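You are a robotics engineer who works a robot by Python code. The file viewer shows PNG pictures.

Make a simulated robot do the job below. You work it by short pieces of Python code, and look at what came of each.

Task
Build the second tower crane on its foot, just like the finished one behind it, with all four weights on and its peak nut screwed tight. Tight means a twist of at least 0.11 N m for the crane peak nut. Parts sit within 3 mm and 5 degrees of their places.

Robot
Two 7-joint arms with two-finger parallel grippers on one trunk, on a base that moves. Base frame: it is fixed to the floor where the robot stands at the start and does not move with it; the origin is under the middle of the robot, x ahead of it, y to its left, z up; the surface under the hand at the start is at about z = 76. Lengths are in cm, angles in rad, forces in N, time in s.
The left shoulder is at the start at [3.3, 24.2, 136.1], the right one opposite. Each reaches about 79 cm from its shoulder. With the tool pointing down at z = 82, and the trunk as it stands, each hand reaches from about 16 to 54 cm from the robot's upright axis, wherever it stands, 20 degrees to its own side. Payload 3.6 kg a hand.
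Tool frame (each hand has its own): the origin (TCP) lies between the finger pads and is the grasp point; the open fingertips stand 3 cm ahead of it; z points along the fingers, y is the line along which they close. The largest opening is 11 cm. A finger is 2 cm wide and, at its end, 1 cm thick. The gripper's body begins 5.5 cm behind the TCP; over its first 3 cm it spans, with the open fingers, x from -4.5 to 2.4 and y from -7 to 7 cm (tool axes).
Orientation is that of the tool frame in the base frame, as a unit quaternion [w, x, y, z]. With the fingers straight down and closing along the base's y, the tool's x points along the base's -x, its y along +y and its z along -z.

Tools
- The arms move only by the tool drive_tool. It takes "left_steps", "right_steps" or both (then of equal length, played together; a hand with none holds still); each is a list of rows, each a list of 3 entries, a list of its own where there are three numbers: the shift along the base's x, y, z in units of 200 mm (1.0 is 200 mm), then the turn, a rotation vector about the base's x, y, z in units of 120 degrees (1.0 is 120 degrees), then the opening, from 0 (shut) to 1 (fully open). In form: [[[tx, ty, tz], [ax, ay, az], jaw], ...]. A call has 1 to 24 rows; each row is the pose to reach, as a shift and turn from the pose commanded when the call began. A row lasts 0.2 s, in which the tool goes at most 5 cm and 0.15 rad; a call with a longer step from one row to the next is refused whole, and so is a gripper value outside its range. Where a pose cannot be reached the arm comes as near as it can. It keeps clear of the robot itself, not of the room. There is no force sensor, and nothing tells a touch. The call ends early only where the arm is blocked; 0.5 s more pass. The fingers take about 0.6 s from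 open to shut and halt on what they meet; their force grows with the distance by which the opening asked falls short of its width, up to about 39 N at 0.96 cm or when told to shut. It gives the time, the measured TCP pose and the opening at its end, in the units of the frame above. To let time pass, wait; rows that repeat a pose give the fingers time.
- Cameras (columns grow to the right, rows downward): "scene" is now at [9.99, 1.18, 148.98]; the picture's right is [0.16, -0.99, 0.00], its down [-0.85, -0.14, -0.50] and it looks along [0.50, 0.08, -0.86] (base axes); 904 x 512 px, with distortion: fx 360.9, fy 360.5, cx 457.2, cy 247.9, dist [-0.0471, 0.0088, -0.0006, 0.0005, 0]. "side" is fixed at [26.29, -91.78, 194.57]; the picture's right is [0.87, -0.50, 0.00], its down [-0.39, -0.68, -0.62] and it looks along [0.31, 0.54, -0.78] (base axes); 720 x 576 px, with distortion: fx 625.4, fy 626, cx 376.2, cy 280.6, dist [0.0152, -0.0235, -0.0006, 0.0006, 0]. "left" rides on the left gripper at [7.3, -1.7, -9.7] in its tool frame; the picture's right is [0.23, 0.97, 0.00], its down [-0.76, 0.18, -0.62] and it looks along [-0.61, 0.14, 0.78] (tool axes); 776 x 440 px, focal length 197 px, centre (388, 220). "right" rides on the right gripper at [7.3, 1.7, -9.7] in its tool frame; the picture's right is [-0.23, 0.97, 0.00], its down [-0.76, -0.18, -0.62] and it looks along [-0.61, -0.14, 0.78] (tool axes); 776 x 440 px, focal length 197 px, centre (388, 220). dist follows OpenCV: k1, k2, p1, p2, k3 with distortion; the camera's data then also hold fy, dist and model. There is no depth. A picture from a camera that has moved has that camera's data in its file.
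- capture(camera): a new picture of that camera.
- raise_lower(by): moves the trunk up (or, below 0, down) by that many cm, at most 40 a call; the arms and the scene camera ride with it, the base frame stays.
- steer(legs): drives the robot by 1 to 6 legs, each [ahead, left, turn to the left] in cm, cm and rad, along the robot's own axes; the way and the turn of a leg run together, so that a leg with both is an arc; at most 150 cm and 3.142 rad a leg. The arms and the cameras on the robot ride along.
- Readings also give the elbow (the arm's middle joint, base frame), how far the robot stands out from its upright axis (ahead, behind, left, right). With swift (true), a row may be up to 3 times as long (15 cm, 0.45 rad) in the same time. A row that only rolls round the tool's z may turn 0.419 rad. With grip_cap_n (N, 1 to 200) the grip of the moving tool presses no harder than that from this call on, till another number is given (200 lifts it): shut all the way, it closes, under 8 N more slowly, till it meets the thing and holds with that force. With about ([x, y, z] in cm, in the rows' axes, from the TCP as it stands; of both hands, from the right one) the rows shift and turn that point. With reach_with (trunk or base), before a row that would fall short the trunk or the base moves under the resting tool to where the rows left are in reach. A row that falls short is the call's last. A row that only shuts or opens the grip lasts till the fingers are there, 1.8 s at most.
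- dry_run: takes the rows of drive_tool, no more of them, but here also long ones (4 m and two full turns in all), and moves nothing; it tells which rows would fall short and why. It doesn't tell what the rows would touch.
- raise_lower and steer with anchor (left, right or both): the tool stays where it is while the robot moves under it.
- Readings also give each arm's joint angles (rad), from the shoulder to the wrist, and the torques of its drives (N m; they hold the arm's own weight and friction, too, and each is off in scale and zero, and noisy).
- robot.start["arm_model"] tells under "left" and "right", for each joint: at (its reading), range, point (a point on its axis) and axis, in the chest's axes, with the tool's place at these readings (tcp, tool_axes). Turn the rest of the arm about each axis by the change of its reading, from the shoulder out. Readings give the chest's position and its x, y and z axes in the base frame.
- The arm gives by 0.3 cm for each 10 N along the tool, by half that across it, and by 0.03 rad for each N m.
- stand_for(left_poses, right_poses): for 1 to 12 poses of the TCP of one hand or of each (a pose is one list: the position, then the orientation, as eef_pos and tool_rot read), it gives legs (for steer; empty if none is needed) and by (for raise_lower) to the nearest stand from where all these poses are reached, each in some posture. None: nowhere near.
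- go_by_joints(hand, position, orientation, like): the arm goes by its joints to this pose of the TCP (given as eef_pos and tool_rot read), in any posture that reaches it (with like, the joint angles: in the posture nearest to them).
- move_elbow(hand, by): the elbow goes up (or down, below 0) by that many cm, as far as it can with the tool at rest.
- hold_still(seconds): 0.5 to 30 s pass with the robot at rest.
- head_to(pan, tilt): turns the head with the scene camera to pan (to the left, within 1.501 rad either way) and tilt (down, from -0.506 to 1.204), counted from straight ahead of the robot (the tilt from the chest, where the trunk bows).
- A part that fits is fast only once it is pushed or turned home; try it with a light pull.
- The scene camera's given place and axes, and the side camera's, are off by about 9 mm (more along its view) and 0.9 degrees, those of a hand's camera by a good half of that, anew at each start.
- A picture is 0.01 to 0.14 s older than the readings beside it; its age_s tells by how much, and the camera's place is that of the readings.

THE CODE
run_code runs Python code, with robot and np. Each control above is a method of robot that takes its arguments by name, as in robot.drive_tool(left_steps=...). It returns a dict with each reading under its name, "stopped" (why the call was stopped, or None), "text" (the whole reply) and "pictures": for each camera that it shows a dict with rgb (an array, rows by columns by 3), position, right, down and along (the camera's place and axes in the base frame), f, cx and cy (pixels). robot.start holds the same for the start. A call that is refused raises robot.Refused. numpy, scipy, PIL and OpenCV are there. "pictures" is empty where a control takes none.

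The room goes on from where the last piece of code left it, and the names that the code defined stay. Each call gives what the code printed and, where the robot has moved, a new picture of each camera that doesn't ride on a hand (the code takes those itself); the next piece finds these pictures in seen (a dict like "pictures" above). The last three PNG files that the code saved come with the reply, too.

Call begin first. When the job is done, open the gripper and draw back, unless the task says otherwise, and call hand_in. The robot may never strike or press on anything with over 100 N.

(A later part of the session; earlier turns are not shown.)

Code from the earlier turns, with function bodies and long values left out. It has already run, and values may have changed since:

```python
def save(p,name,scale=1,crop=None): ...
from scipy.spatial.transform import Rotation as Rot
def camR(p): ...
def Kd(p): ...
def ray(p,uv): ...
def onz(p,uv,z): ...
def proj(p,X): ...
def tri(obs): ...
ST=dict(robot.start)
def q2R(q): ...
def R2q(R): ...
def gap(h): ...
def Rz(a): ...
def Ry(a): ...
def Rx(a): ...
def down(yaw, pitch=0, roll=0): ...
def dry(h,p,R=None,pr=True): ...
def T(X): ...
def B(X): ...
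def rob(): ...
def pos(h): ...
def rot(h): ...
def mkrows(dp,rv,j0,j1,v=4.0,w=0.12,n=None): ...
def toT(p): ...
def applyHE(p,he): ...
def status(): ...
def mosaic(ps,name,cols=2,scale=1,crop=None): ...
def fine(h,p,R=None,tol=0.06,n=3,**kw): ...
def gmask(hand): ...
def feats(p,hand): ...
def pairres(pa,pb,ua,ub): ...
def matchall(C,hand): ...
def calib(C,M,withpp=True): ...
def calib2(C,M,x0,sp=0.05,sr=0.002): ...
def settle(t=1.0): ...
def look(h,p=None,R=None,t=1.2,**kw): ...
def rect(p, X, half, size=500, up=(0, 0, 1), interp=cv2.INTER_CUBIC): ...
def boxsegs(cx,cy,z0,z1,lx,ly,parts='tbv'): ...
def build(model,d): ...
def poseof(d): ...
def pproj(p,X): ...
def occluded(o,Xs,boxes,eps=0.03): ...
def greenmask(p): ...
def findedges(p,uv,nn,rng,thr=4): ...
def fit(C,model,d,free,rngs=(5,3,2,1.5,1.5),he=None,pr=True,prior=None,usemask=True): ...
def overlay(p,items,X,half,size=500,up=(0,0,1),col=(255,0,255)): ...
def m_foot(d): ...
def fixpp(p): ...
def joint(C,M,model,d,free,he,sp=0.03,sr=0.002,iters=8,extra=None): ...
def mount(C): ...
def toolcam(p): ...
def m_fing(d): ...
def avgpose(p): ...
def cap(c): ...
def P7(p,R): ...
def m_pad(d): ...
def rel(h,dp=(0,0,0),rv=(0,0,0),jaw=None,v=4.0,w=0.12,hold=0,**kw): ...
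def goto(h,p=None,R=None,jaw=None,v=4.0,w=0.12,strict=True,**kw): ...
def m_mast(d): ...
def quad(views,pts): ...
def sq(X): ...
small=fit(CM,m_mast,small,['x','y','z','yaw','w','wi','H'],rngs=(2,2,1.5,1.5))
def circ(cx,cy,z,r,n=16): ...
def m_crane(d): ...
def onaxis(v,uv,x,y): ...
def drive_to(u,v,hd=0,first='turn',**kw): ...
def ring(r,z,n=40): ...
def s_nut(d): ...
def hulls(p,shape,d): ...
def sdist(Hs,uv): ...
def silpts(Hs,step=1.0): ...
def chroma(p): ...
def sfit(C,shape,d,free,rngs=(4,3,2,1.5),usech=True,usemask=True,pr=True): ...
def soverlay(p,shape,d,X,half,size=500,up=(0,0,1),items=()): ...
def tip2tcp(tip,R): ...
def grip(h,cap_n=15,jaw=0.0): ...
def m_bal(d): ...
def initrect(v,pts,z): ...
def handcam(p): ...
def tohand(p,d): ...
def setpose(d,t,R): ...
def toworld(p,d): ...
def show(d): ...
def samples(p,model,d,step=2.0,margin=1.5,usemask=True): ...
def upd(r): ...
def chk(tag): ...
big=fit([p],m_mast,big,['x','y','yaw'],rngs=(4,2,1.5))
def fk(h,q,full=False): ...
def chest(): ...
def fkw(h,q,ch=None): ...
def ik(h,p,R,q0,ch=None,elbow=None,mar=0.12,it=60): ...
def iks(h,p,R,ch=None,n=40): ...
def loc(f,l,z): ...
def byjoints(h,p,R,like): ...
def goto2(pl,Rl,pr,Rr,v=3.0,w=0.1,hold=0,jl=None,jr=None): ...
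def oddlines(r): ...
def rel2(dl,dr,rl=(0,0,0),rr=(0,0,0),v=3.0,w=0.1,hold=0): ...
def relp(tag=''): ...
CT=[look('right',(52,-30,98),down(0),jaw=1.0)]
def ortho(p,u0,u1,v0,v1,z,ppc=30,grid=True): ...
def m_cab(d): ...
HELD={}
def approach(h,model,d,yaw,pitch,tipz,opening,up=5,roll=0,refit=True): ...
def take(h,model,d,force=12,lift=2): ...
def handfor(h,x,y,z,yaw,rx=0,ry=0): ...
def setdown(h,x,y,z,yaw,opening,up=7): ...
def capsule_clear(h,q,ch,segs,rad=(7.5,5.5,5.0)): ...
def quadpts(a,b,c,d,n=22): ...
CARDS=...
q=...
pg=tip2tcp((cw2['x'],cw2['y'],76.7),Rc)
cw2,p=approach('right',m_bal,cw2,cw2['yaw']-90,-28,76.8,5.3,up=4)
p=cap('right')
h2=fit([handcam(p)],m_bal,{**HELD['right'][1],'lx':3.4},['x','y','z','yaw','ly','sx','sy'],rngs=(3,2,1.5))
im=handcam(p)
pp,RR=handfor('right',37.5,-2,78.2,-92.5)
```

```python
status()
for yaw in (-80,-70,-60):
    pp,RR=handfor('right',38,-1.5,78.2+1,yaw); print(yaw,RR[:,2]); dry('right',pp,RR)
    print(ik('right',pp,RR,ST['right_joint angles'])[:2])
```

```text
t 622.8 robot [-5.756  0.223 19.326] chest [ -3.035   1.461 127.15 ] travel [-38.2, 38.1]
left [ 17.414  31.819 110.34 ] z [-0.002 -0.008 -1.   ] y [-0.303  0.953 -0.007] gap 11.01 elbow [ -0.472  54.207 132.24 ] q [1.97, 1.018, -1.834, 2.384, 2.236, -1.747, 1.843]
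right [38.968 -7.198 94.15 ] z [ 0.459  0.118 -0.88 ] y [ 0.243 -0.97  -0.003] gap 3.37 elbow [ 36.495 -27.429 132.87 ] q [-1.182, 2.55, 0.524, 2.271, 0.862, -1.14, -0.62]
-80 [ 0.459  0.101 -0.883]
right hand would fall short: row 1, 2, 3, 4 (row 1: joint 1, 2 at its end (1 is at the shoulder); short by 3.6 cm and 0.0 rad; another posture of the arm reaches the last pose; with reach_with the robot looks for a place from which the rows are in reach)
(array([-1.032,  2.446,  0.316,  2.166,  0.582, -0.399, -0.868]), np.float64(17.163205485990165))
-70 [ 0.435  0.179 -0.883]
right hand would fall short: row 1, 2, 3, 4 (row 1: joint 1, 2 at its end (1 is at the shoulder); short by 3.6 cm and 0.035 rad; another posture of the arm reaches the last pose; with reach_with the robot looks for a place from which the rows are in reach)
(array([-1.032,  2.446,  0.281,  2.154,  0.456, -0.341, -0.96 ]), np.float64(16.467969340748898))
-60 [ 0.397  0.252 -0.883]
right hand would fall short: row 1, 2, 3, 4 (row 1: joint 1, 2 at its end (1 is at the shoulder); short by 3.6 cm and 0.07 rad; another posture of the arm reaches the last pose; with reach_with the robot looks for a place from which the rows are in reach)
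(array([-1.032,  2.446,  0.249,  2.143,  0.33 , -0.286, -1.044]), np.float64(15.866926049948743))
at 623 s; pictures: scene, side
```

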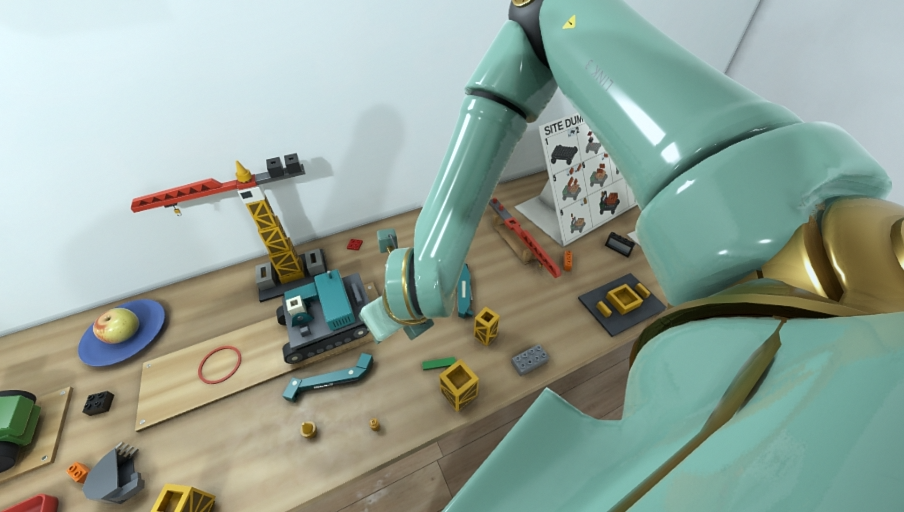

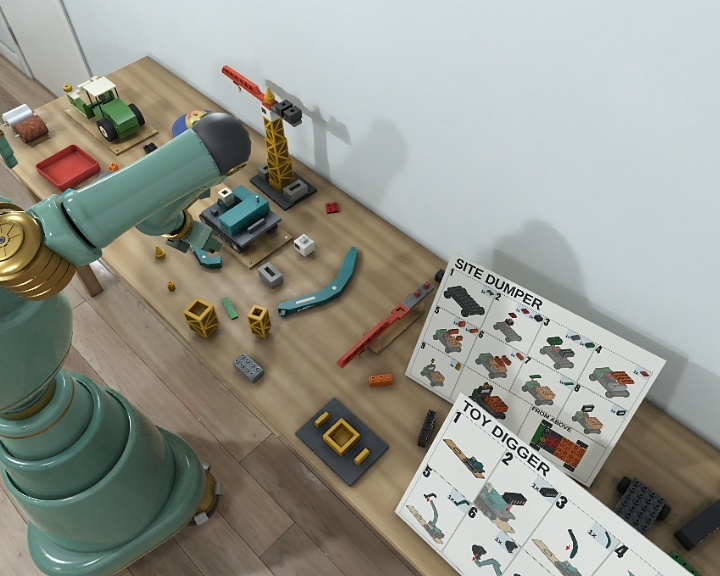

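```python
upd(robot.raise_lower(by=4)); status()
r=upd(robot.move_elbow(hand='right',by=-15)); print(oddlines(r)); status()
```

```text
t 623.8 robot [-5.756  0.223 19.326] chest [ -3.123   1.31  128.19 ] travel [-39.7, 36.6]
left [ 17.522  32.037 111.73 ] z [-0.002 -0.008 -1.   ] y [-0.303  0.953 -0.007] gap 11.01 elbow [ -0.642  54.677 133.11 ] q [1.969, 1.018, -1.82, 2.374, 2.258, -1.765, 1.841]
right [38.997 -7.207 95.7  ] z [ 0.457  0.119 -0.881] y [ 0.245 -0.97  -0.003] gap 3.37 elbow [ 36.534 -27.2   134.47 ] q [-1.157, 2.557, 0.51, 2.278, 0.869, -1.121, -0.625]
['right hand out of reach, approached as far as the arm can: row 1']
t 624.2 robot [-5.756  0.223 19.326] chest [ -3.18    1.296 128.2  ] travel [-39.7, 36.6]
left [ 17.478  32.029 111.76 ] z [-0.002 -0.008 -1.   ] y [-0.303  0.953 -0.007] gap 11.01 elbow [ -1.015  54.55  133.52 ] q [1.969, 1.019, -1.82, 2.374, 2.258, -1.763, 1.841]
right [38.996 -7.279 95.85 ] z [ 0.459  0.121 -0.88 ] y [ 0.247 -0.969 -0.004] gap 3.37 elbow [ 36.967 -27.426 134.65 ] q [-1.154, 2.557, 0.51, 2.279, 0.871, -1.121, -0.625]
at 624 s; pictures: scene, side
```

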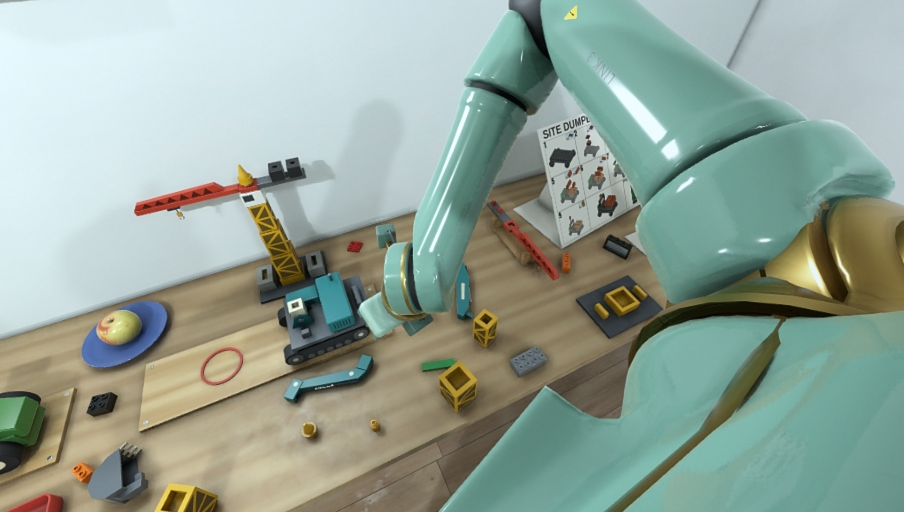

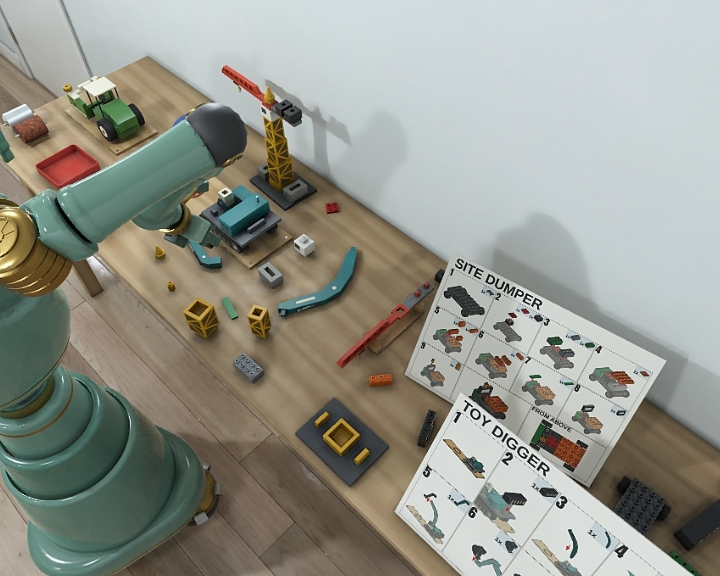

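```python
q0=np.array(ST['right_joint angles']); tp_=np.array([40,-12,100.]); tR_=rot('right')
q1,e,pts=ik('right',tp_,tR_,[0.9,0.8,-1.2,2.2,1.0,-1.4,-0.6]); print(q1,e,pts[3])
for s in np.linspace(0,1,7):
    p,R,pts,_=fkw('right',q0+(q1-q0)*s); print(p,R[:,2],pts[3])
byjoints('right',tp_,tR_,q1); status()
```

```text
[ 1.044  1.171 -1.366  2.376  1.161 -1.63  -1.296] 0.00018818907385807887 [ 27.609 -42.798 120.176]
[39.1   -7.386 95.881] [ 0.46   0.118 -0.88 ] [ 36.606 -27.361 134.615]
[ 46.421 -21.074 102.603] [ 0.625 -0.143 -0.767] [ 31.448 -35.843 140.044]
[ 46.4   -31.351 105.805] [ 0.619 -0.312 -0.721] [ 24.967 -43.26  140.142]
[ 43.596 -34.907 104.083] [ 0.547 -0.332 -0.768] [ 20.124 -48.178 135.502]
[ 41.579 -31.031 100.446] [ 0.489 -0.215 -0.845] [ 18.999 -49.676 128.538]
[ 40.813 -22.058  98.664] [ 0.461 -0.033 -0.887] [ 21.963 -47.646 122.499]
[ 40. -12. 100.] [ 0.459  0.121 -0.88 ] [ 27.609 -42.798 120.176]
right ik [ 1.044  1.171 -1.366  2.376  1.161 -1.63  -1.296] 0.0
[1.005, 1.164, -1.332, 2.37, 1.155, -1.641, -1.302] [-0.02   0.038  0.03 ]
t 628.4 robot [-5.756  0.223 19.326] chest [ -3.278   1.284 128.47 ] travel [-39.7, 36.6]
left [ 17.368  31.875 111.81 ] z [-0.002 -0.008 -1.   ] y [-0.303  0.953 -0.007] gap 11.01 elbow [ -0.756  54.408 133.81 ] q [1.979, 1.014, -1.843, 2.372, 2.244, -1.744, 1.833]
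right [ 39.98  -11.962 100.03 ] z [ 0.462  0.118 -0.879] y [ 0.244 -0.97  -0.002] gap 3.4 elbow [ 27.468 -42.592 120.2  ] q [1.005, 1.164, -1.332, 2.37, 1.155, -1.641, -1.302]
at 628 s; pictures: scene, side
```

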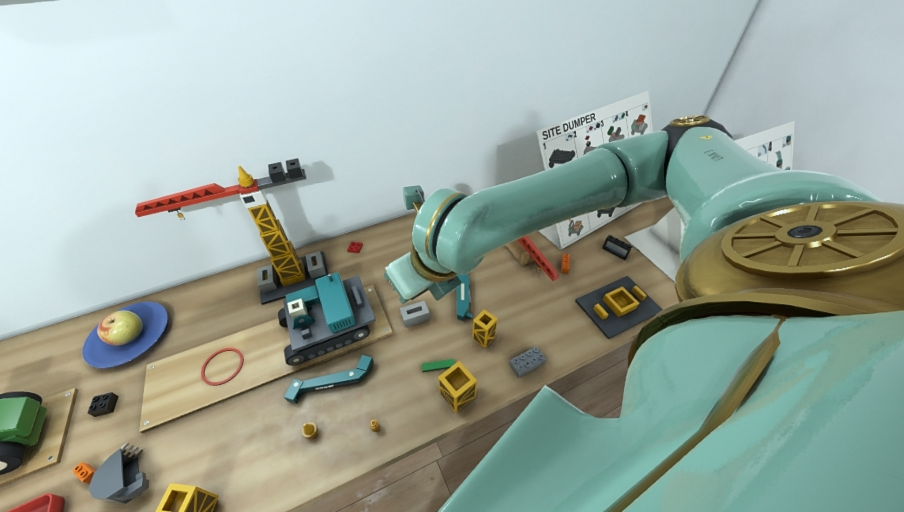

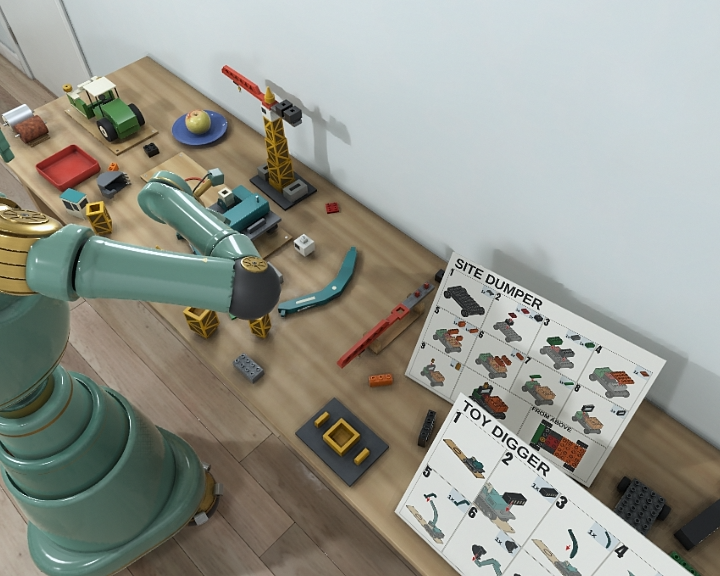

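```python
pp,RR=handfor('right',37.5,-2,78.2,-92.5)
goto('right',pp+[2,0,12],RR,v=2.5); print(gap('right'))
goto('right',pp+[0,0,4],RR,v=2); status()
cw2,q=setdown('right',37.5,-2,78.2,-92.5,5.3,up=7)
save(overlay(q,[(m_bal,cw2)],(37.5,-2,78),6,500,up=(1,0,0)),'a.png')
goto('right',(42,-6,102),down(-150,-10)); status()
```

```text
3.4
t 631.6 robot [-5.756  0.223 19.326] chest [ -3.269   1.313 128.47 ] travel [-39.7, 36.6]
left [ 17.38   31.913 111.8  ] z [-0.002 -0.008 -1.   ] y [-0.303  0.953 -0.007] gap 11.01 elbow [ -0.756  54.408 133.81 ] q [1.979, 1.014, -1.843, 2.372, 2.244, -1.744, 1.833]
right [36.517 -2.014 83.21 ] z [ 0.467  0.001 -0.884] y [-0.001 -1.    -0.001] gap 3.4 elbow [ 28.792 -29.915 108.21 ] q [0.798, 0.625, -1.541, 1.888, 0.805, -1.73, -0.845]
gap 3.4 [-0.114  0.05  -0.037]
{'x': 37.52, 'y': -2.041, 'yaw': -91.055} n 71 med [0.15]
t 640.2 robot [-5.756  0.223 19.326] chest [ -3.272   1.304 128.46 ] travel [-39.7, 36.6]
left [ 17.377  31.903 111.8  ] z [-0.002 -0.008 -1.   ] y [-0.303  0.953 -0.007] gap 11.01 elbow [ -0.358  54.339 133.69 ] q [1.979, 1.014, -1.843, 2.372, 2.244, -1.744, 1.833]
right [ 41.856  -6.031 102.07 ] z [ 0.151  0.082 -0.985] y [ 0.501 -0.865  0.005] gap 5.3 elbow [ 32.691 -36.043 120.07 ] q [1.213, 0.913, -1.302, 2.061, 1.745, -1.84, -1.642]
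at 640 s; pictures: scene, side, a.png
```

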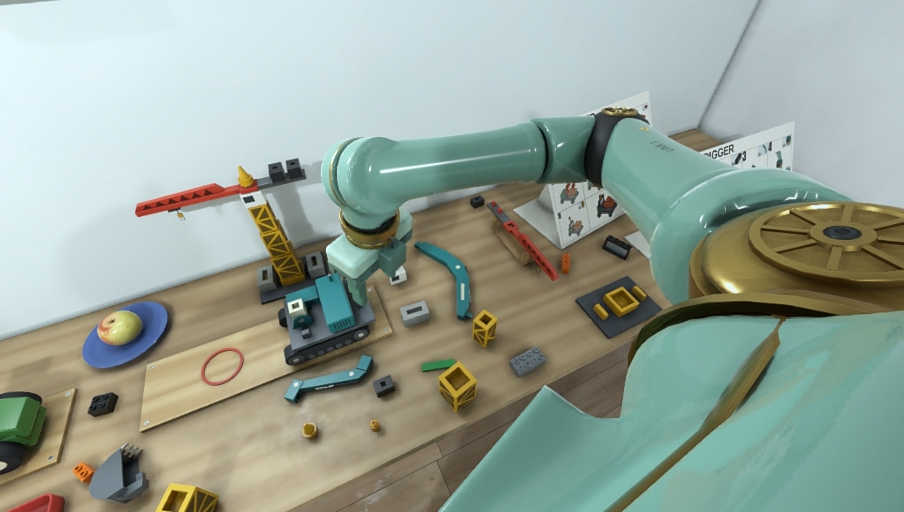

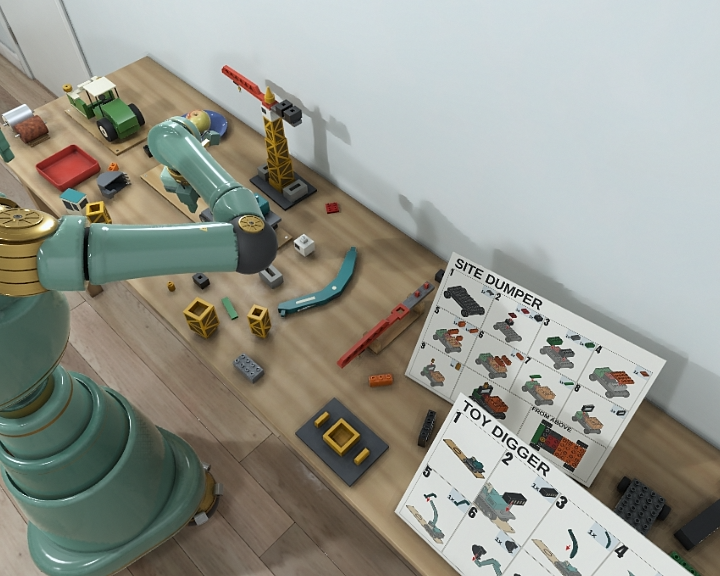

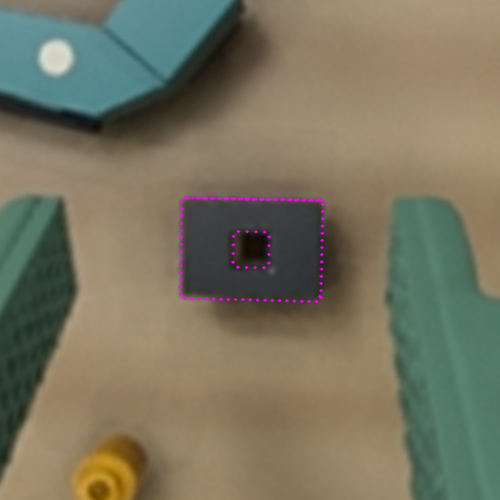

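```python
goto('right',(40,-12,106),down(140,0)); goto('right',(38,-18,106),down(60,0)); goto('right',(38,-18,106),down(25,0))
drive_to(-3,-2,0); upd(robot.head_to(pan=0,tilt=0.95))
small.update(z=84.03,H=6.83)
p=look('right',(38,-23.5,94),down(small['yaw']),jaw=0.55)
small=fit([p],m_mast,small,['x','y','yaw'],rngs=(4,2,1.5))
small,p=approach('right',m_mast,small,small['yaw'],0,small['z']-3.5,5.8,up=5)
p2=take('right',m_mast,small,12,6)
pp,RR=handfor('right',38,-12,84.03+6,10); goto('right',pp,RR,v=2.5)
drive_to(-3,30,0); print(gap('right')); status()
save(cap('right'),'a.png',1.5)
```

```text
robot at [-3.065 -1.541  0.189]
{'x': 38.159, 'y': -23.468, 'yaw': 22.999} n 133 med [0.2]
{'x': 38.063, 'y': -23.521, 'yaw': 22.728} n 157 med [0.22]
{'x': 38.083, 'y': -23.461, 'yaw': 24.139} n 247 med [0.24]
offset along closing axis -0.14 tp [ 37.945 -23.364  83.37 ]
gap 3.35
{'x': 38.182, 'y': -23.618, 'yaw': 22.986} n 161 med [0.19]
gap 3.35
{'x': 0.26, 'y': -0.375, 'z': 0.472} n 155 med [0.19]
{'x': 0.069, 'y': -0.372, 'z': 0.704, 'yaw': -0.099, 'rx': 0.114, 'ry': 0.024}
robot at [-2.824 29.379 -0.442]
3.35
t 669.1 robot [-2.824 29.379 -0.442] chest [ -0.049  29.87  128.54 ] travel [-39.8, 36.5]
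left [ 29.893  51.5   111.81 ] z [-0.004 -0.01  -1.   ] y [ 0.042  0.999 -0.01 ] gap 11.01 elbow [ 20.713  78.557 133.61 ] q [1.979, 1.014, -1.843, 2.372, 2.244, -1.744, 1.833]
right [38.203 19.44  89.43 ] z [-0.004  0.002 -1.   ] y [-0.162  0.987  0.003] gap 3.35 elbow [ 27.467  -6.442 115.77 ] q [1.206, 0.482, -1.648, 1.707, 1.627, -1.62, 1.593]
at 669 s; pictures: scene, side, a.png
```

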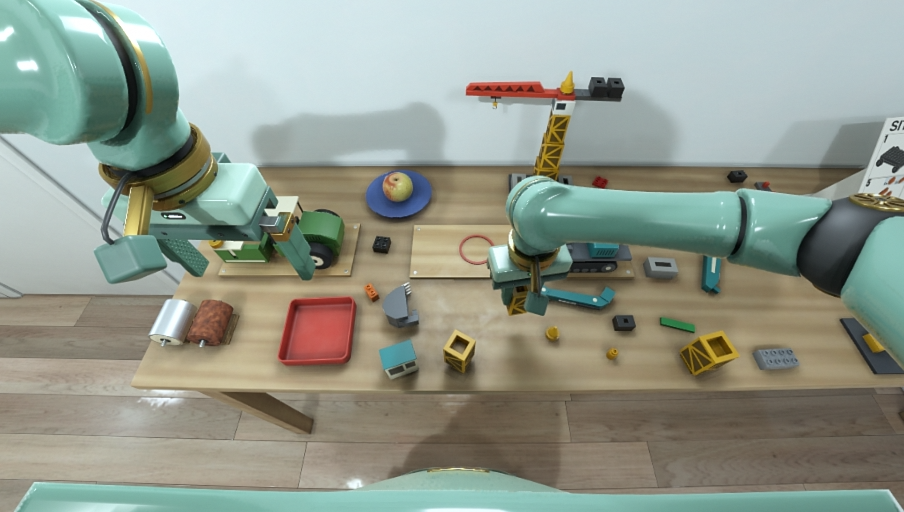

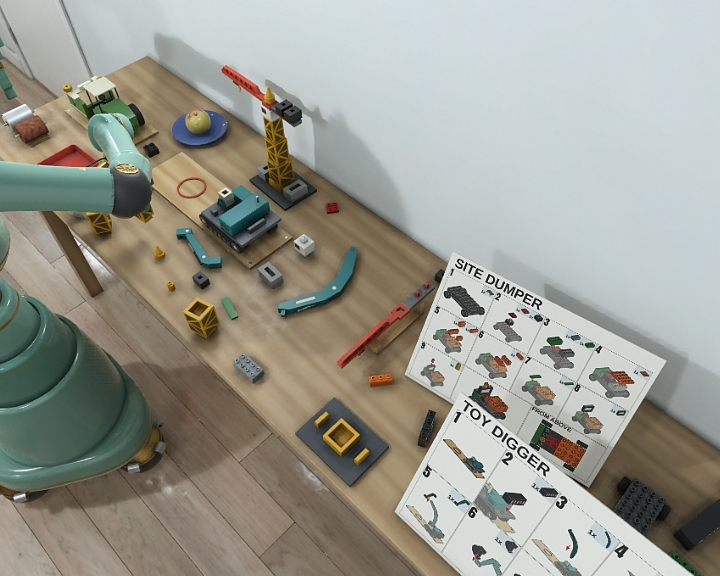

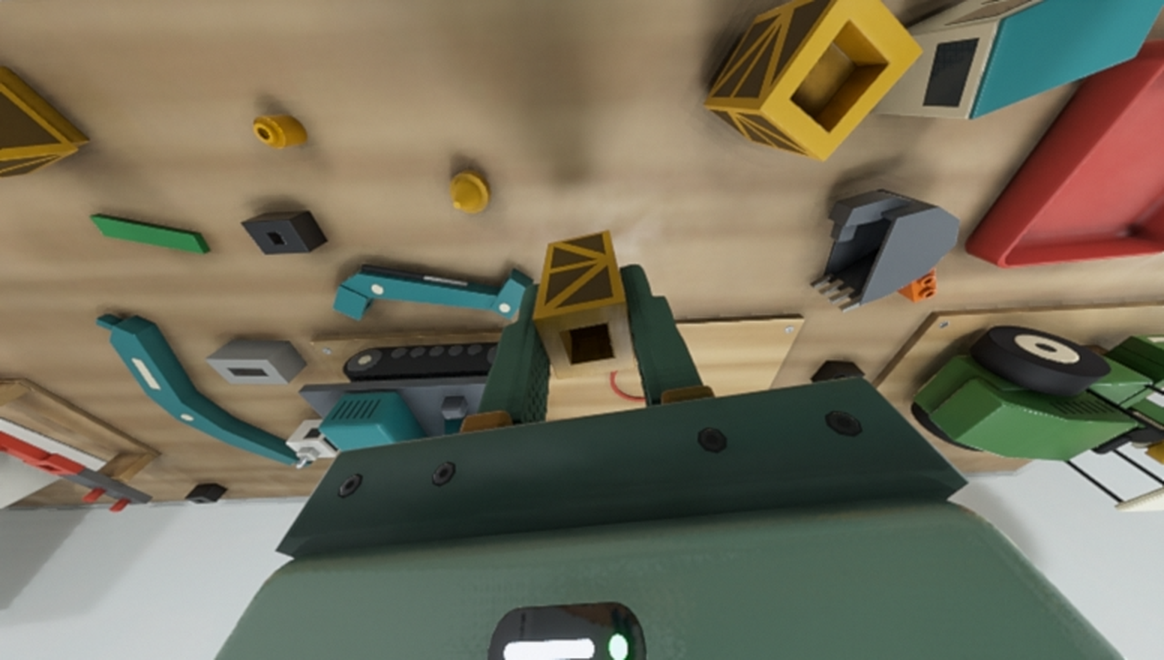

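```python
HELD['right'][1].update(y=0.0,yaw=0.0,z=0.62,x=0.1)
pp,RR=handfor('right',41.5,23,84.03+3,0); goto('right',pp,RR,v=2)
small,q=setdown('right',41.5,23,84.03,0,5.8,up=7)
a=overlay(q,[(m_mast,small)],(41.5,23,81),6,500)
def take(h,model,d,force=12,lift=2):
    grip(h,force); p=cap(h); hd_=tohand(p,d)
    t,R=poseof(hd_); k=np.argmax(abs(R[1])); yv=R[:,k]*np.sign(R[1,k]); ax=np.cross(yv,[0,1,0])
    hd_=setpose(hd_,[t[0],0,t[2]],Rot.from_rotvec(ax).as_matrix()@R)
    hd_=fit([handcam(p)],model,hd_,['x'],rngs=(2,1.5))
    rel(h,(0,0,lift),v=1); settle(0.8); p=cap(h); print('gap',gap(h)); fit([handcam(p)],model,hd_,['x','y','yaw'],rngs=(1.5,1.5)); show(hd_)
    HELD[h]=(model,hd_); return p
goto('right',(34,12,96),down(12)); drive_to(-3,6,0)
big['z']=84.03
p=look('right',(30,-13.5,94),down(big['yaw']),jaw=0.65)
big,p=approach('right',m_mast,big,big['yaw'],0,big['z']-3.5,7.0,up=5)
p2=take('right',m_mast,big,12,6)
drive_to(-3,34,0); print(gap('right'))
pp,RR=handfor('right',31.5,19.5,84.03+6,0); goto('right',pp,RR,v=2); settle(0.6)
mosaic([a,cap('right')],'a.png')
```

```text
gap 3.35 [0.017 0.08  0.05 ]
{'x': 41.535, 'y': 23.101, 'yaw': -0.033} n 140 med [0.15]
robot at [-3.199  6.091 -0.957]
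{'x': 30.073, 'y': -13.531, 'yaw': 13.272} n 213 med [0.13]
{'x': 30.017, 'y': -13.508, 'yaw': 13.459} n 302 med [0.19]
offset along closing axis -0.05 tp [ 30.093 -13.437  83.402]
gap 4.69
{'x': -0.06} n 281 med [0.25]
gap 4.69
{'x': -0.049, 'y': 0.013, 'yaw': 0.039} n 274 med [0.27]
{'x': -0.06, 'y': 0.0, 'z': 0.587, 'yaw': 0.0, 'rx': 0.0, 'ry': 0.007}
robot at [-3.027 34.325  0.475]
4.69
at 697 s; pictures: scene, side, a.png
```

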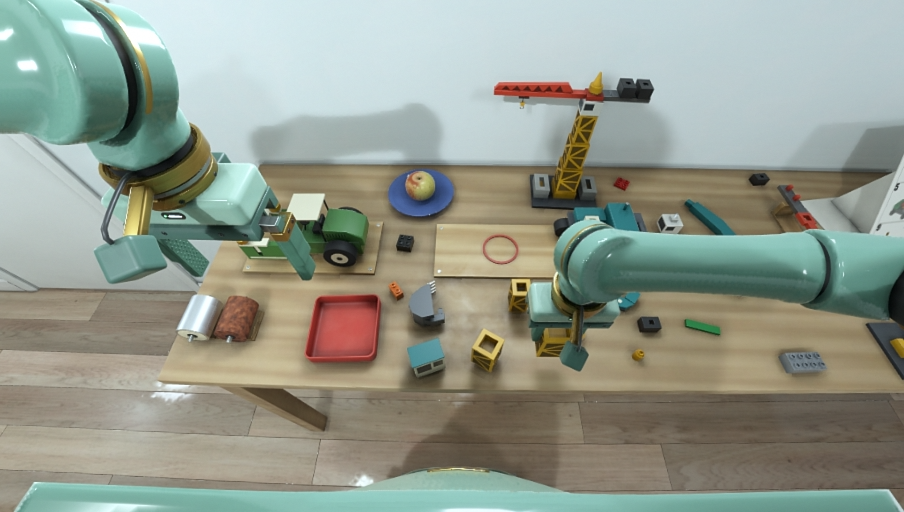

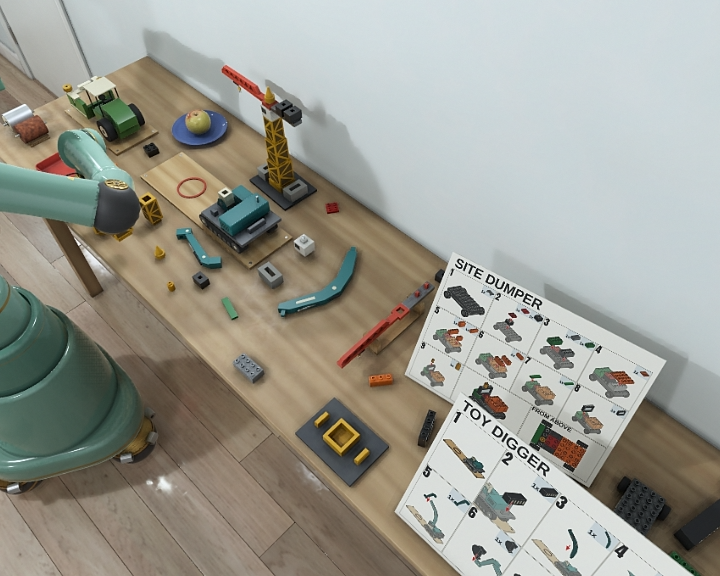

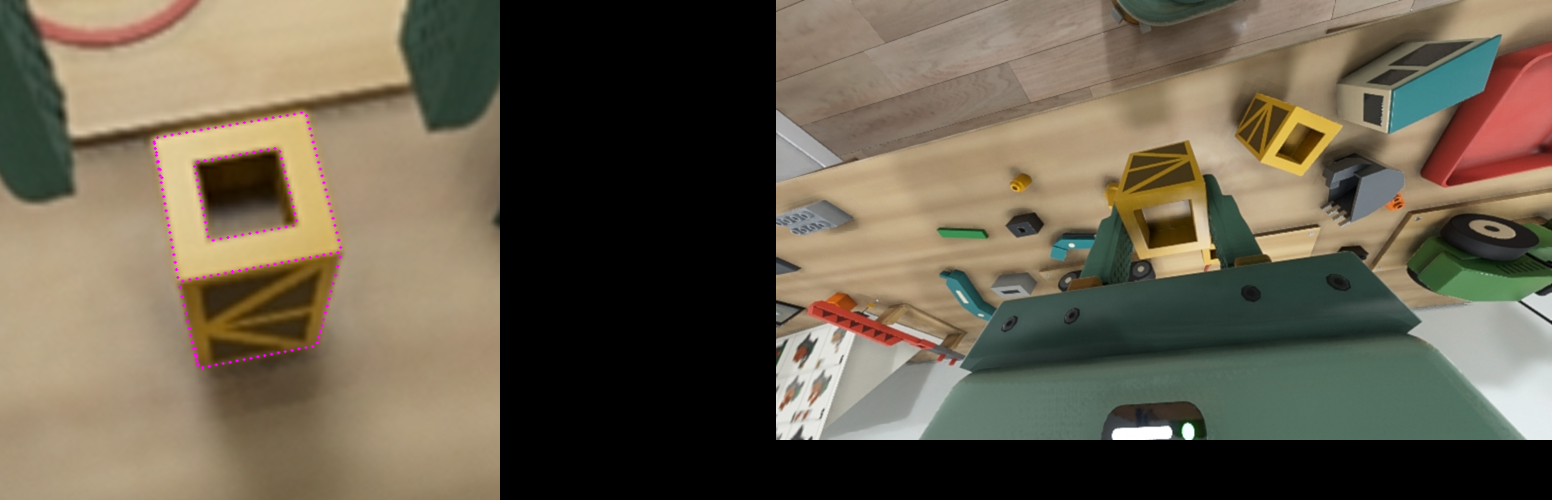

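```python
big,q=setdown('right',31.5,19,84.03,0,6.6,up=7)
goto('right',(30,14,112),down(0))
goto('left',(32,56,116),down(0))
drive_to(-3,-45,0)
drive_to(0,-52,-45)
status()
upd(robot.raise_lower(by=-9,anchor='left'))
drive_to(5,-50,-45)
upd(robot.head_to(pan=0.8,tilt=0.75)); status()
```

```text
gap 4.69 [0.051 0.186 0.027]
{'x': 31.521, 'y': 19.143, 'yaw': -0.003} n 203 med [0.2]
robot at [ -3.726 -45.98   -0.327]
robot at [  0.225 -51.935 -45.247]
t 715.8 robot [  0.225 -51.935 -45.247] chest [  2.05  -54.177 128.41 ] travel [-39.8, 36.5]
left [ 40.361 -61.539 116.09 ] z [ 0.002 -0.004 -1.   ] y [ 0.712  0.702 -0.001] gap 11.01 elbow [ 50.613 -34.234 136.18 ] q [2.082, 0.97, -1.819, 2.255, 2.402, -1.826, 1.815]
right [  9.002 -89.649 111.91 ] z [-0.001  0.005 -1.   ] y [0.71  0.704 0.003] gap 6.56 elbow [ -16.471 -103.57   129.71 ] q [1.721, 0.962, -1.552, 2.349, 2.299, -1.946, 2.028]
robot at [  4.565 -50.156 -45.419]
t 720.8 robot [  4.553 -50.163 -45.419] chest [  8.463 -53.826 119.45 ] travel [-30.7, 45.6]
left [ 45.09  -59.514 116.08 ] z [ 0.002 -0.004 -1.   ] y [ 0.712  0.702 -0.001] gap 11.01 elbow [ 55.009 -32.577 131.48 ] q [2.405, 0.962, -1.772, 2.213, 2.768, -2.009, 1.892]
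right [ 13.762 -87.727 102.99 ] z [-0.001  0.005 -1.   ] y [0.71  0.704 0.003] gap 6.56 elbow [ -10.826 -103.131  123.88 ] q [1.984, 0.976, -1.752, 2.436, 2.265, -1.789, 2.002]
at 721 s; pictures: scene, side
```

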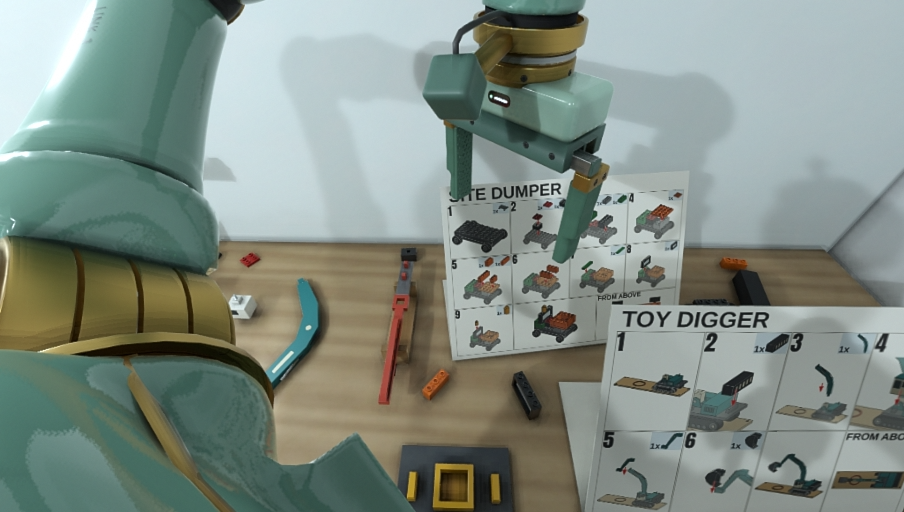

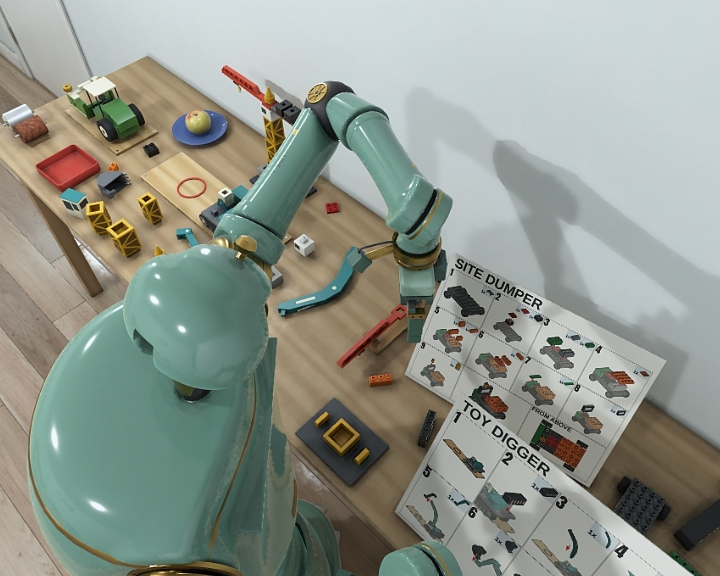

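```python
goto('left',(58,-44,114),down(-10),jaw=0.48)
goto('left',(63,-38,104),down(0))
CJ=[look('left',(66,-39,93),down(0,0))]
CJ.append(look('left',(73,-39,92),down(-10,8))); status()
CJ.append(look('left',(68,-36,90),down(-50,0)))
CJ.append(look('left',(57,-38,93),down(-40,0)))
mosaic([rect(p,(76,-42,78),6,500) for p in CJ[:3]],'a.png',3)
mosaic([ortho(p,41,82,-49,-36,80.2,26) for p in CJ],'b.png',4)
```

```text
>> ['left hand out of reach, approached as far as the arm can: row 6 (row 6: joint 1, 5 at its end (1 is at the shoulder); short by 0.8 cm and 0.017 rad)']
goto left off 0.79 0.02 [ 57.599 -44.662 114.15 ]
t 729.0 robot [  4.553 -50.163 -45.419] chest [  8.165 -53.704 120.27 ] travel [-31.7, 44.6]
left [ 72.959 -39.058  92.01 ] z [ 0.138 -0.023 -0.99 ] y [0.173 0.985 0.001] gap 5.26 elbow [ 51.333 -18.674 119.68 ] q [2.264, 1.534, -2.442, 1.67, 1.841, -1.368, 1.169]
right [ 13.727 -87.81  103.03 ] z [-0.001  0.005 -1.   ] y [0.71  0.704 0.003] gap 6.56 elbow [ -10.766 -102.731  124.3  ] q [1.95, 0.974, -1.763, 2.429, 2.224, -1.773, 1.993]
at 734 s; pictures: scene, side, a.png, b.png
```

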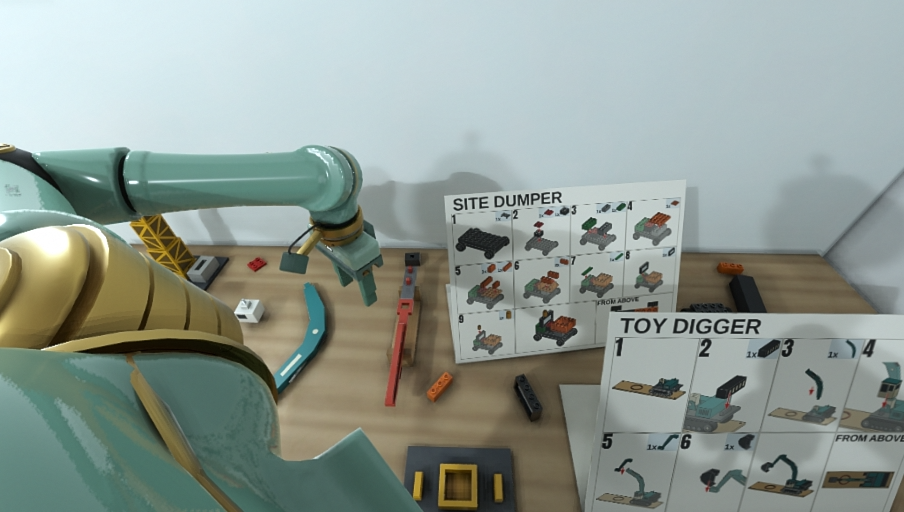

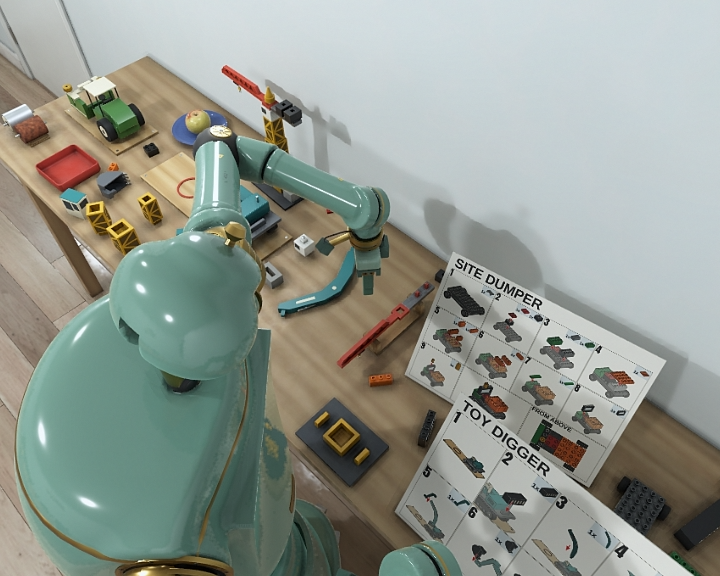

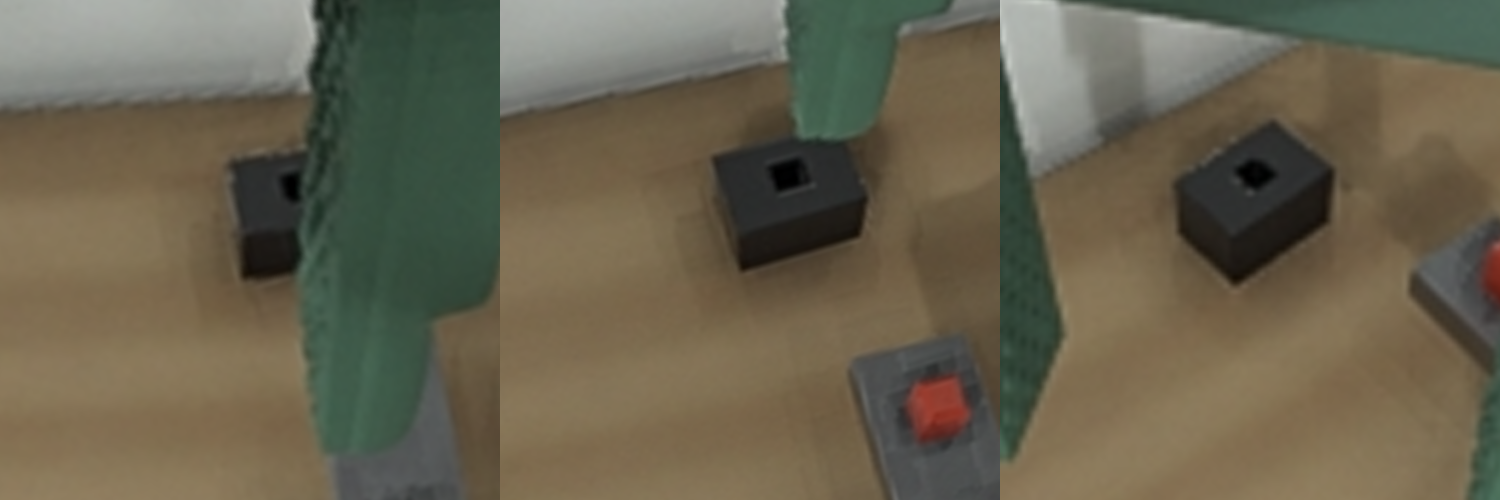

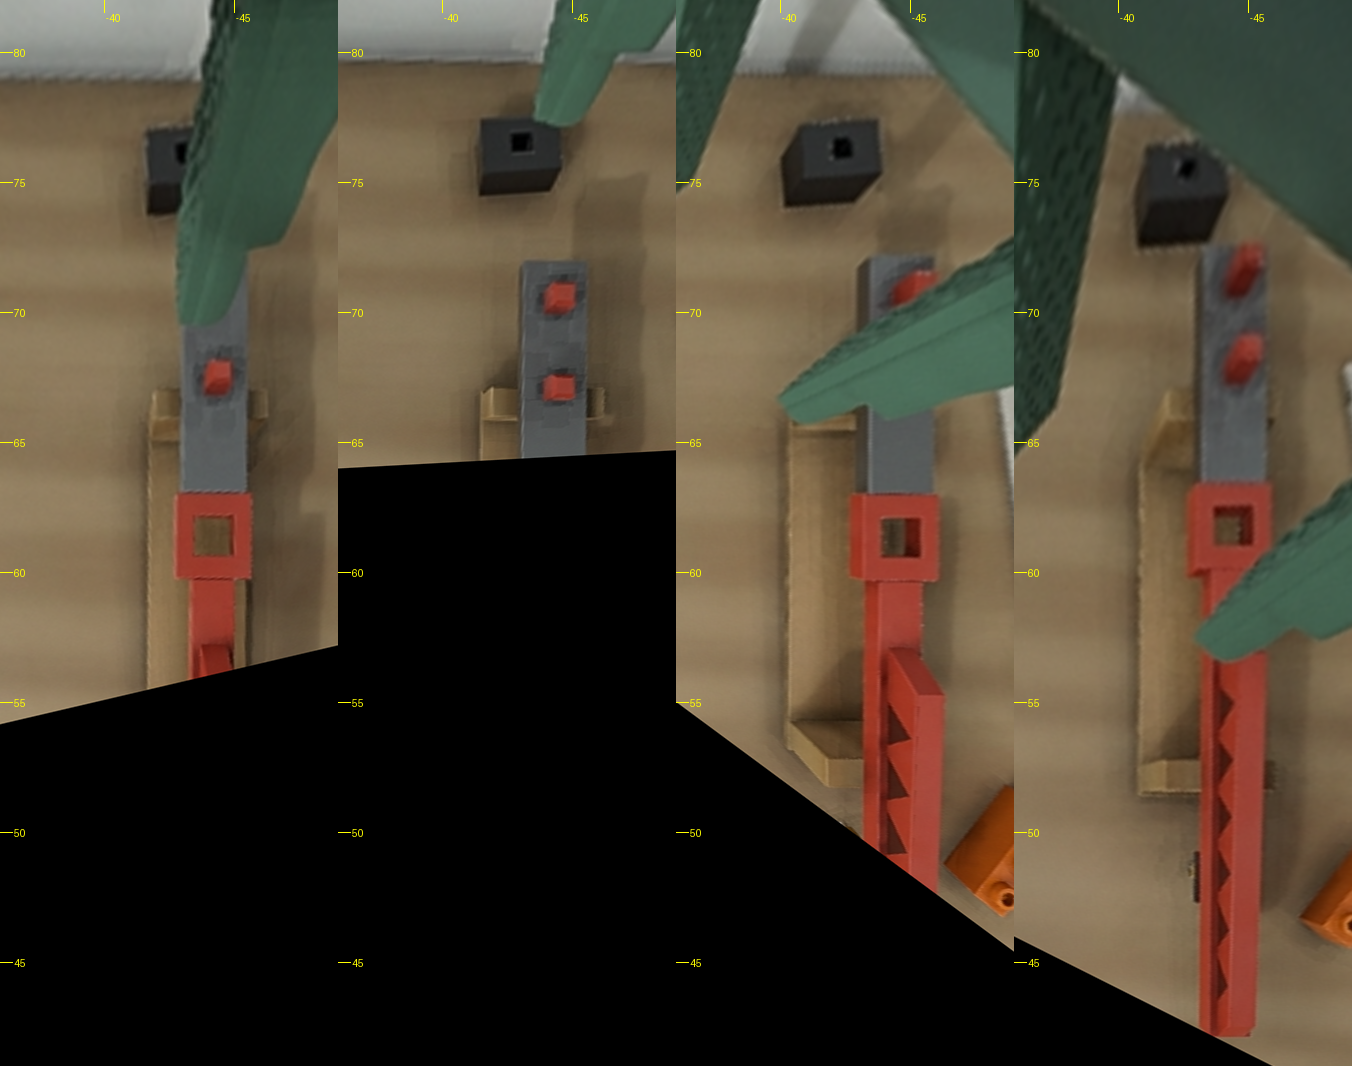

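```python
v=rect(CJ[2],(76,-42,78),6,500)
cw1=dict(initrect(v,[(1228-1000,233),(1333-1000,167),(1275-1000,122),(1176-1000,184)],78.2),lx=3.38,ly=2.4,H=2.15,sx=0.85,sy=0.85)
cw1=fit(CJ[1:3],m_bal,cw1,['x','y','yaw'],rngs=(3,2,1.5)); cw1=fit(CJ[1:],m_bal,cw1,['x','y','z','yaw','lx','ly','H'],rngs=(1.5,1.5))
def m_jib(d): # origin: centre of the hub's top; +x toward the long tip
    t=d['t'];hb=d['hub']
    bx=[(0,0,-t,0,hb,hb),(-(hb/2+d['cl'])/2,0,-t,0,d['cl']-hb/2,d['cw']),((hb/2+d['L'])/2,0,-t,0,d['L']-hb/2,d['bw']),(11.8,0,0,1.6,13,1.1,'')]
    for k in('c1','c2'): bx.append((-d[k],0,0,d['ph'],d['pw'],d['pw']))
    return bx,boxsegs(0,0,0,0,d['hole'],d['hole'],'t')
jib=dict(x=61.3,y=-44.1,z=80.6,yaw=179.3,t=0.95,hub=3.15,cl=10.42,cw=2.38,L=18.8,bw=1.65,c1=5.64,c2=8.85,ph=1.4,pw=0.8,hole=1.5)
jib=fit(CJ,m_jib,jib,['x','y','z','yaw'],rngs=(4,3,2)); jib=fit(CJ+CT[:2],m_jib,jib,list(jib),rngs=(2,1.5,1.5))
mosaic([overlay(CJ[1],[(m_jib,jib),(m_bal,cw1)],(73,-43.5,79),7,520),overlay(CJ[2],[(m_jib,jib),(m_bal,cw1)],(64,-44,80),9,520),overlay(CJ[3],[(m_jib,jib)],(52,-44,80),12,520),overlay(CT[1],[(m_jib,jib)],(56,-44,80),15,520)],'a.png')
```

```text
L [3.376 2.131 3.285 2.039]
{'x': 77.704, 'y': -43.417, 'yaw': -86.26} n 107 med [0.1  0.38]
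{'x': 77.581, 'y': -43.361, 'z': 78.315, 'yaw': -86.16, 'lx': 3.288, 'ly': 2.277, 'H': 2.098} n 142 med [0.2  0.23 0.12]
{'x': 61.368, 'y': -44.075, 'z': 81.079, 'yaw': 179.835} n 1567 med [0.4  0.31 0.4  0.29]
{'x': 61.372, 'y': -44.047, 'z': 81.112, 'yaw': 179.658, 't': 1.01, 'hub': 3.151, 'cl': 10.316, 'cw': 2.37, 'L': 18.864, 'bw': 1.531, 'c1': 5.562, 'c2': 8.742, 'ph': 1.17, 'pw': 0.783, 'hole': 1.451} n 2070 med [0.23 0.19 0.37 0.2  0.76 0.16]
at 734 s; pictures: a.png
```

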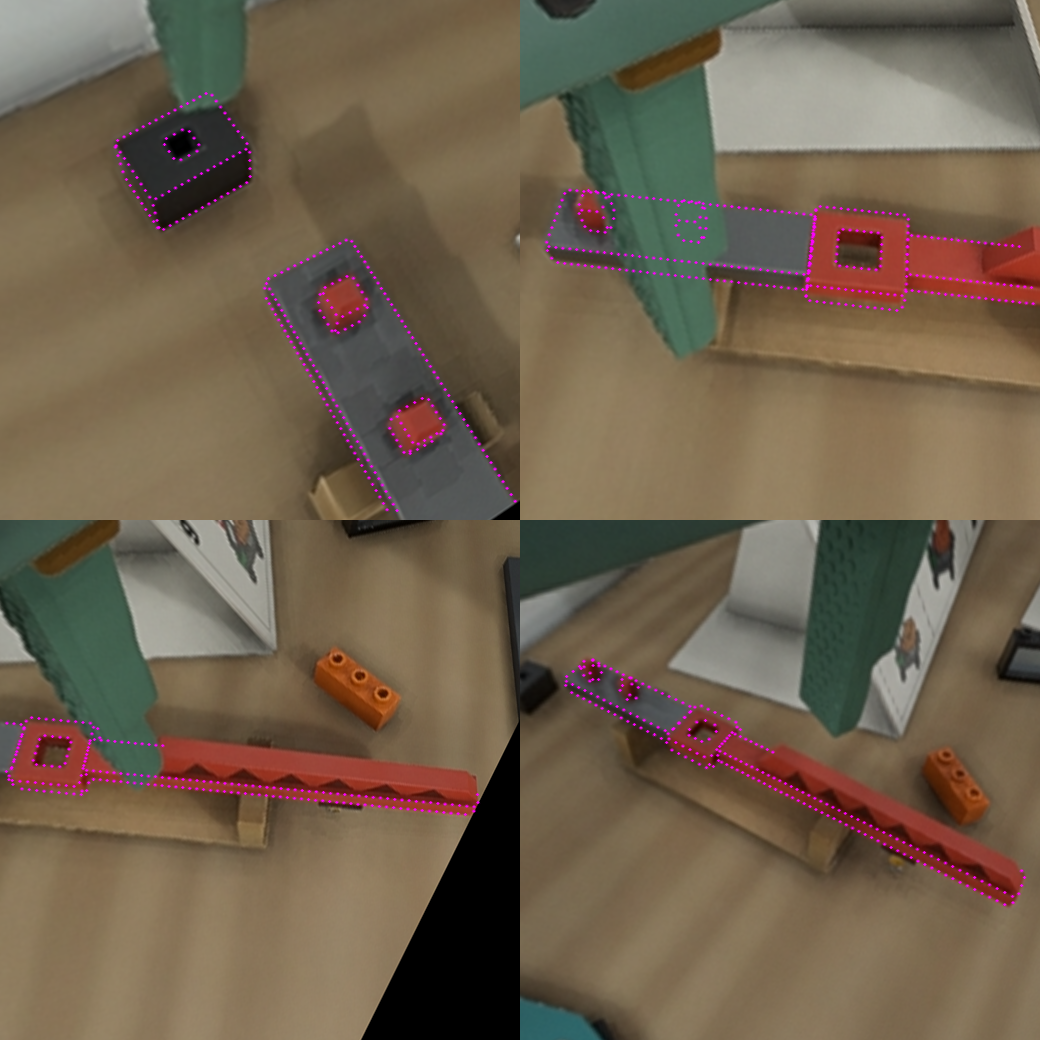

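```python
cw1.update(x=77.67,y=-43.4,z=78.2,lx=3.38,ly=2.38,H=2.15)
Rc=down(cw1['yaw']+90,12); pg=tip2tcp((cw1['x'],cw1['y'],76.7),Rc)
goto('left',(68,-39,95),down(-10,5)); 
q,e,_=ik('left',pg,Rc,ST['left_joint angles']); print(e,q,capsule_clear('left',q,None,CARDS)[0])
goto('left',pg+[-1,1,12],Rc,v=3)
cw1,p=approach('left',m_bal,cw1,cw1['yaw']+90,12,76.7,5.2,up=5)
p2=take('left',m_bal,cw1,12,3)
mosaic([overlay(p,[(m_bal,cw1)],(cw1['x'],cw1['y'],78),5,500),overlay(handcam(p2),[HELD['left']],(0,0,-2),5,500)],'a.png'); status()
```

```text
0.0057348861125205135 [ 1.618  1.093 -2.326  1.237  1.807 -0.782  1.29 ] [19.8  5.1  5.5  3.3]
{'x': 77.725, 'y': -43.443, 'yaw': -85.445} n 108 med [0.42]
{'x': 77.771, 'y': -43.508, 'yaw': -85.238} n 132 med [0.35]
offset along closing axis -0.06 tp [ 77.47  -43.463  79.794]
gap 3.37
{'x': -0.102} n 107 med [0.44]
gap 3.37
{'x': -0.101, 'y': -0.01, 'yaw': -89.936} n 106 med [0.25]
{'x': -0.102, 'y': 0.0, 'z': -1.561, 'yaw': -90.0, 'rx': -0.0, 'ry': 11.653}
t 746.4 robot [  4.553 -50.163 -45.419] chest [  8.126 -53.389 121.44 ] travel [-32.7, 43.6]
left [ 77.39  -43.445  82.48 ] z [ 0.202  0.015 -0.979] y [-0.071  0.997  0.001] gap 3.37 elbow [ 55.834 -27.621 117.83 ] q [1.566, 1.187, -2.091, 1.297, 1.751, -0.97, 1.332]
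right [ 13.727 -87.81  103.03 ] z [-0.001  0.005 -1.   ] y [0.71  0.704 0.003] gap 6.56 elbow [ -10.952 -102.622  124.5  ] q [1.909, 0.97, -1.775, 2.421, 2.178, -1.758, 1.981]
at 746 s; pictures: scene, side, a.png
```

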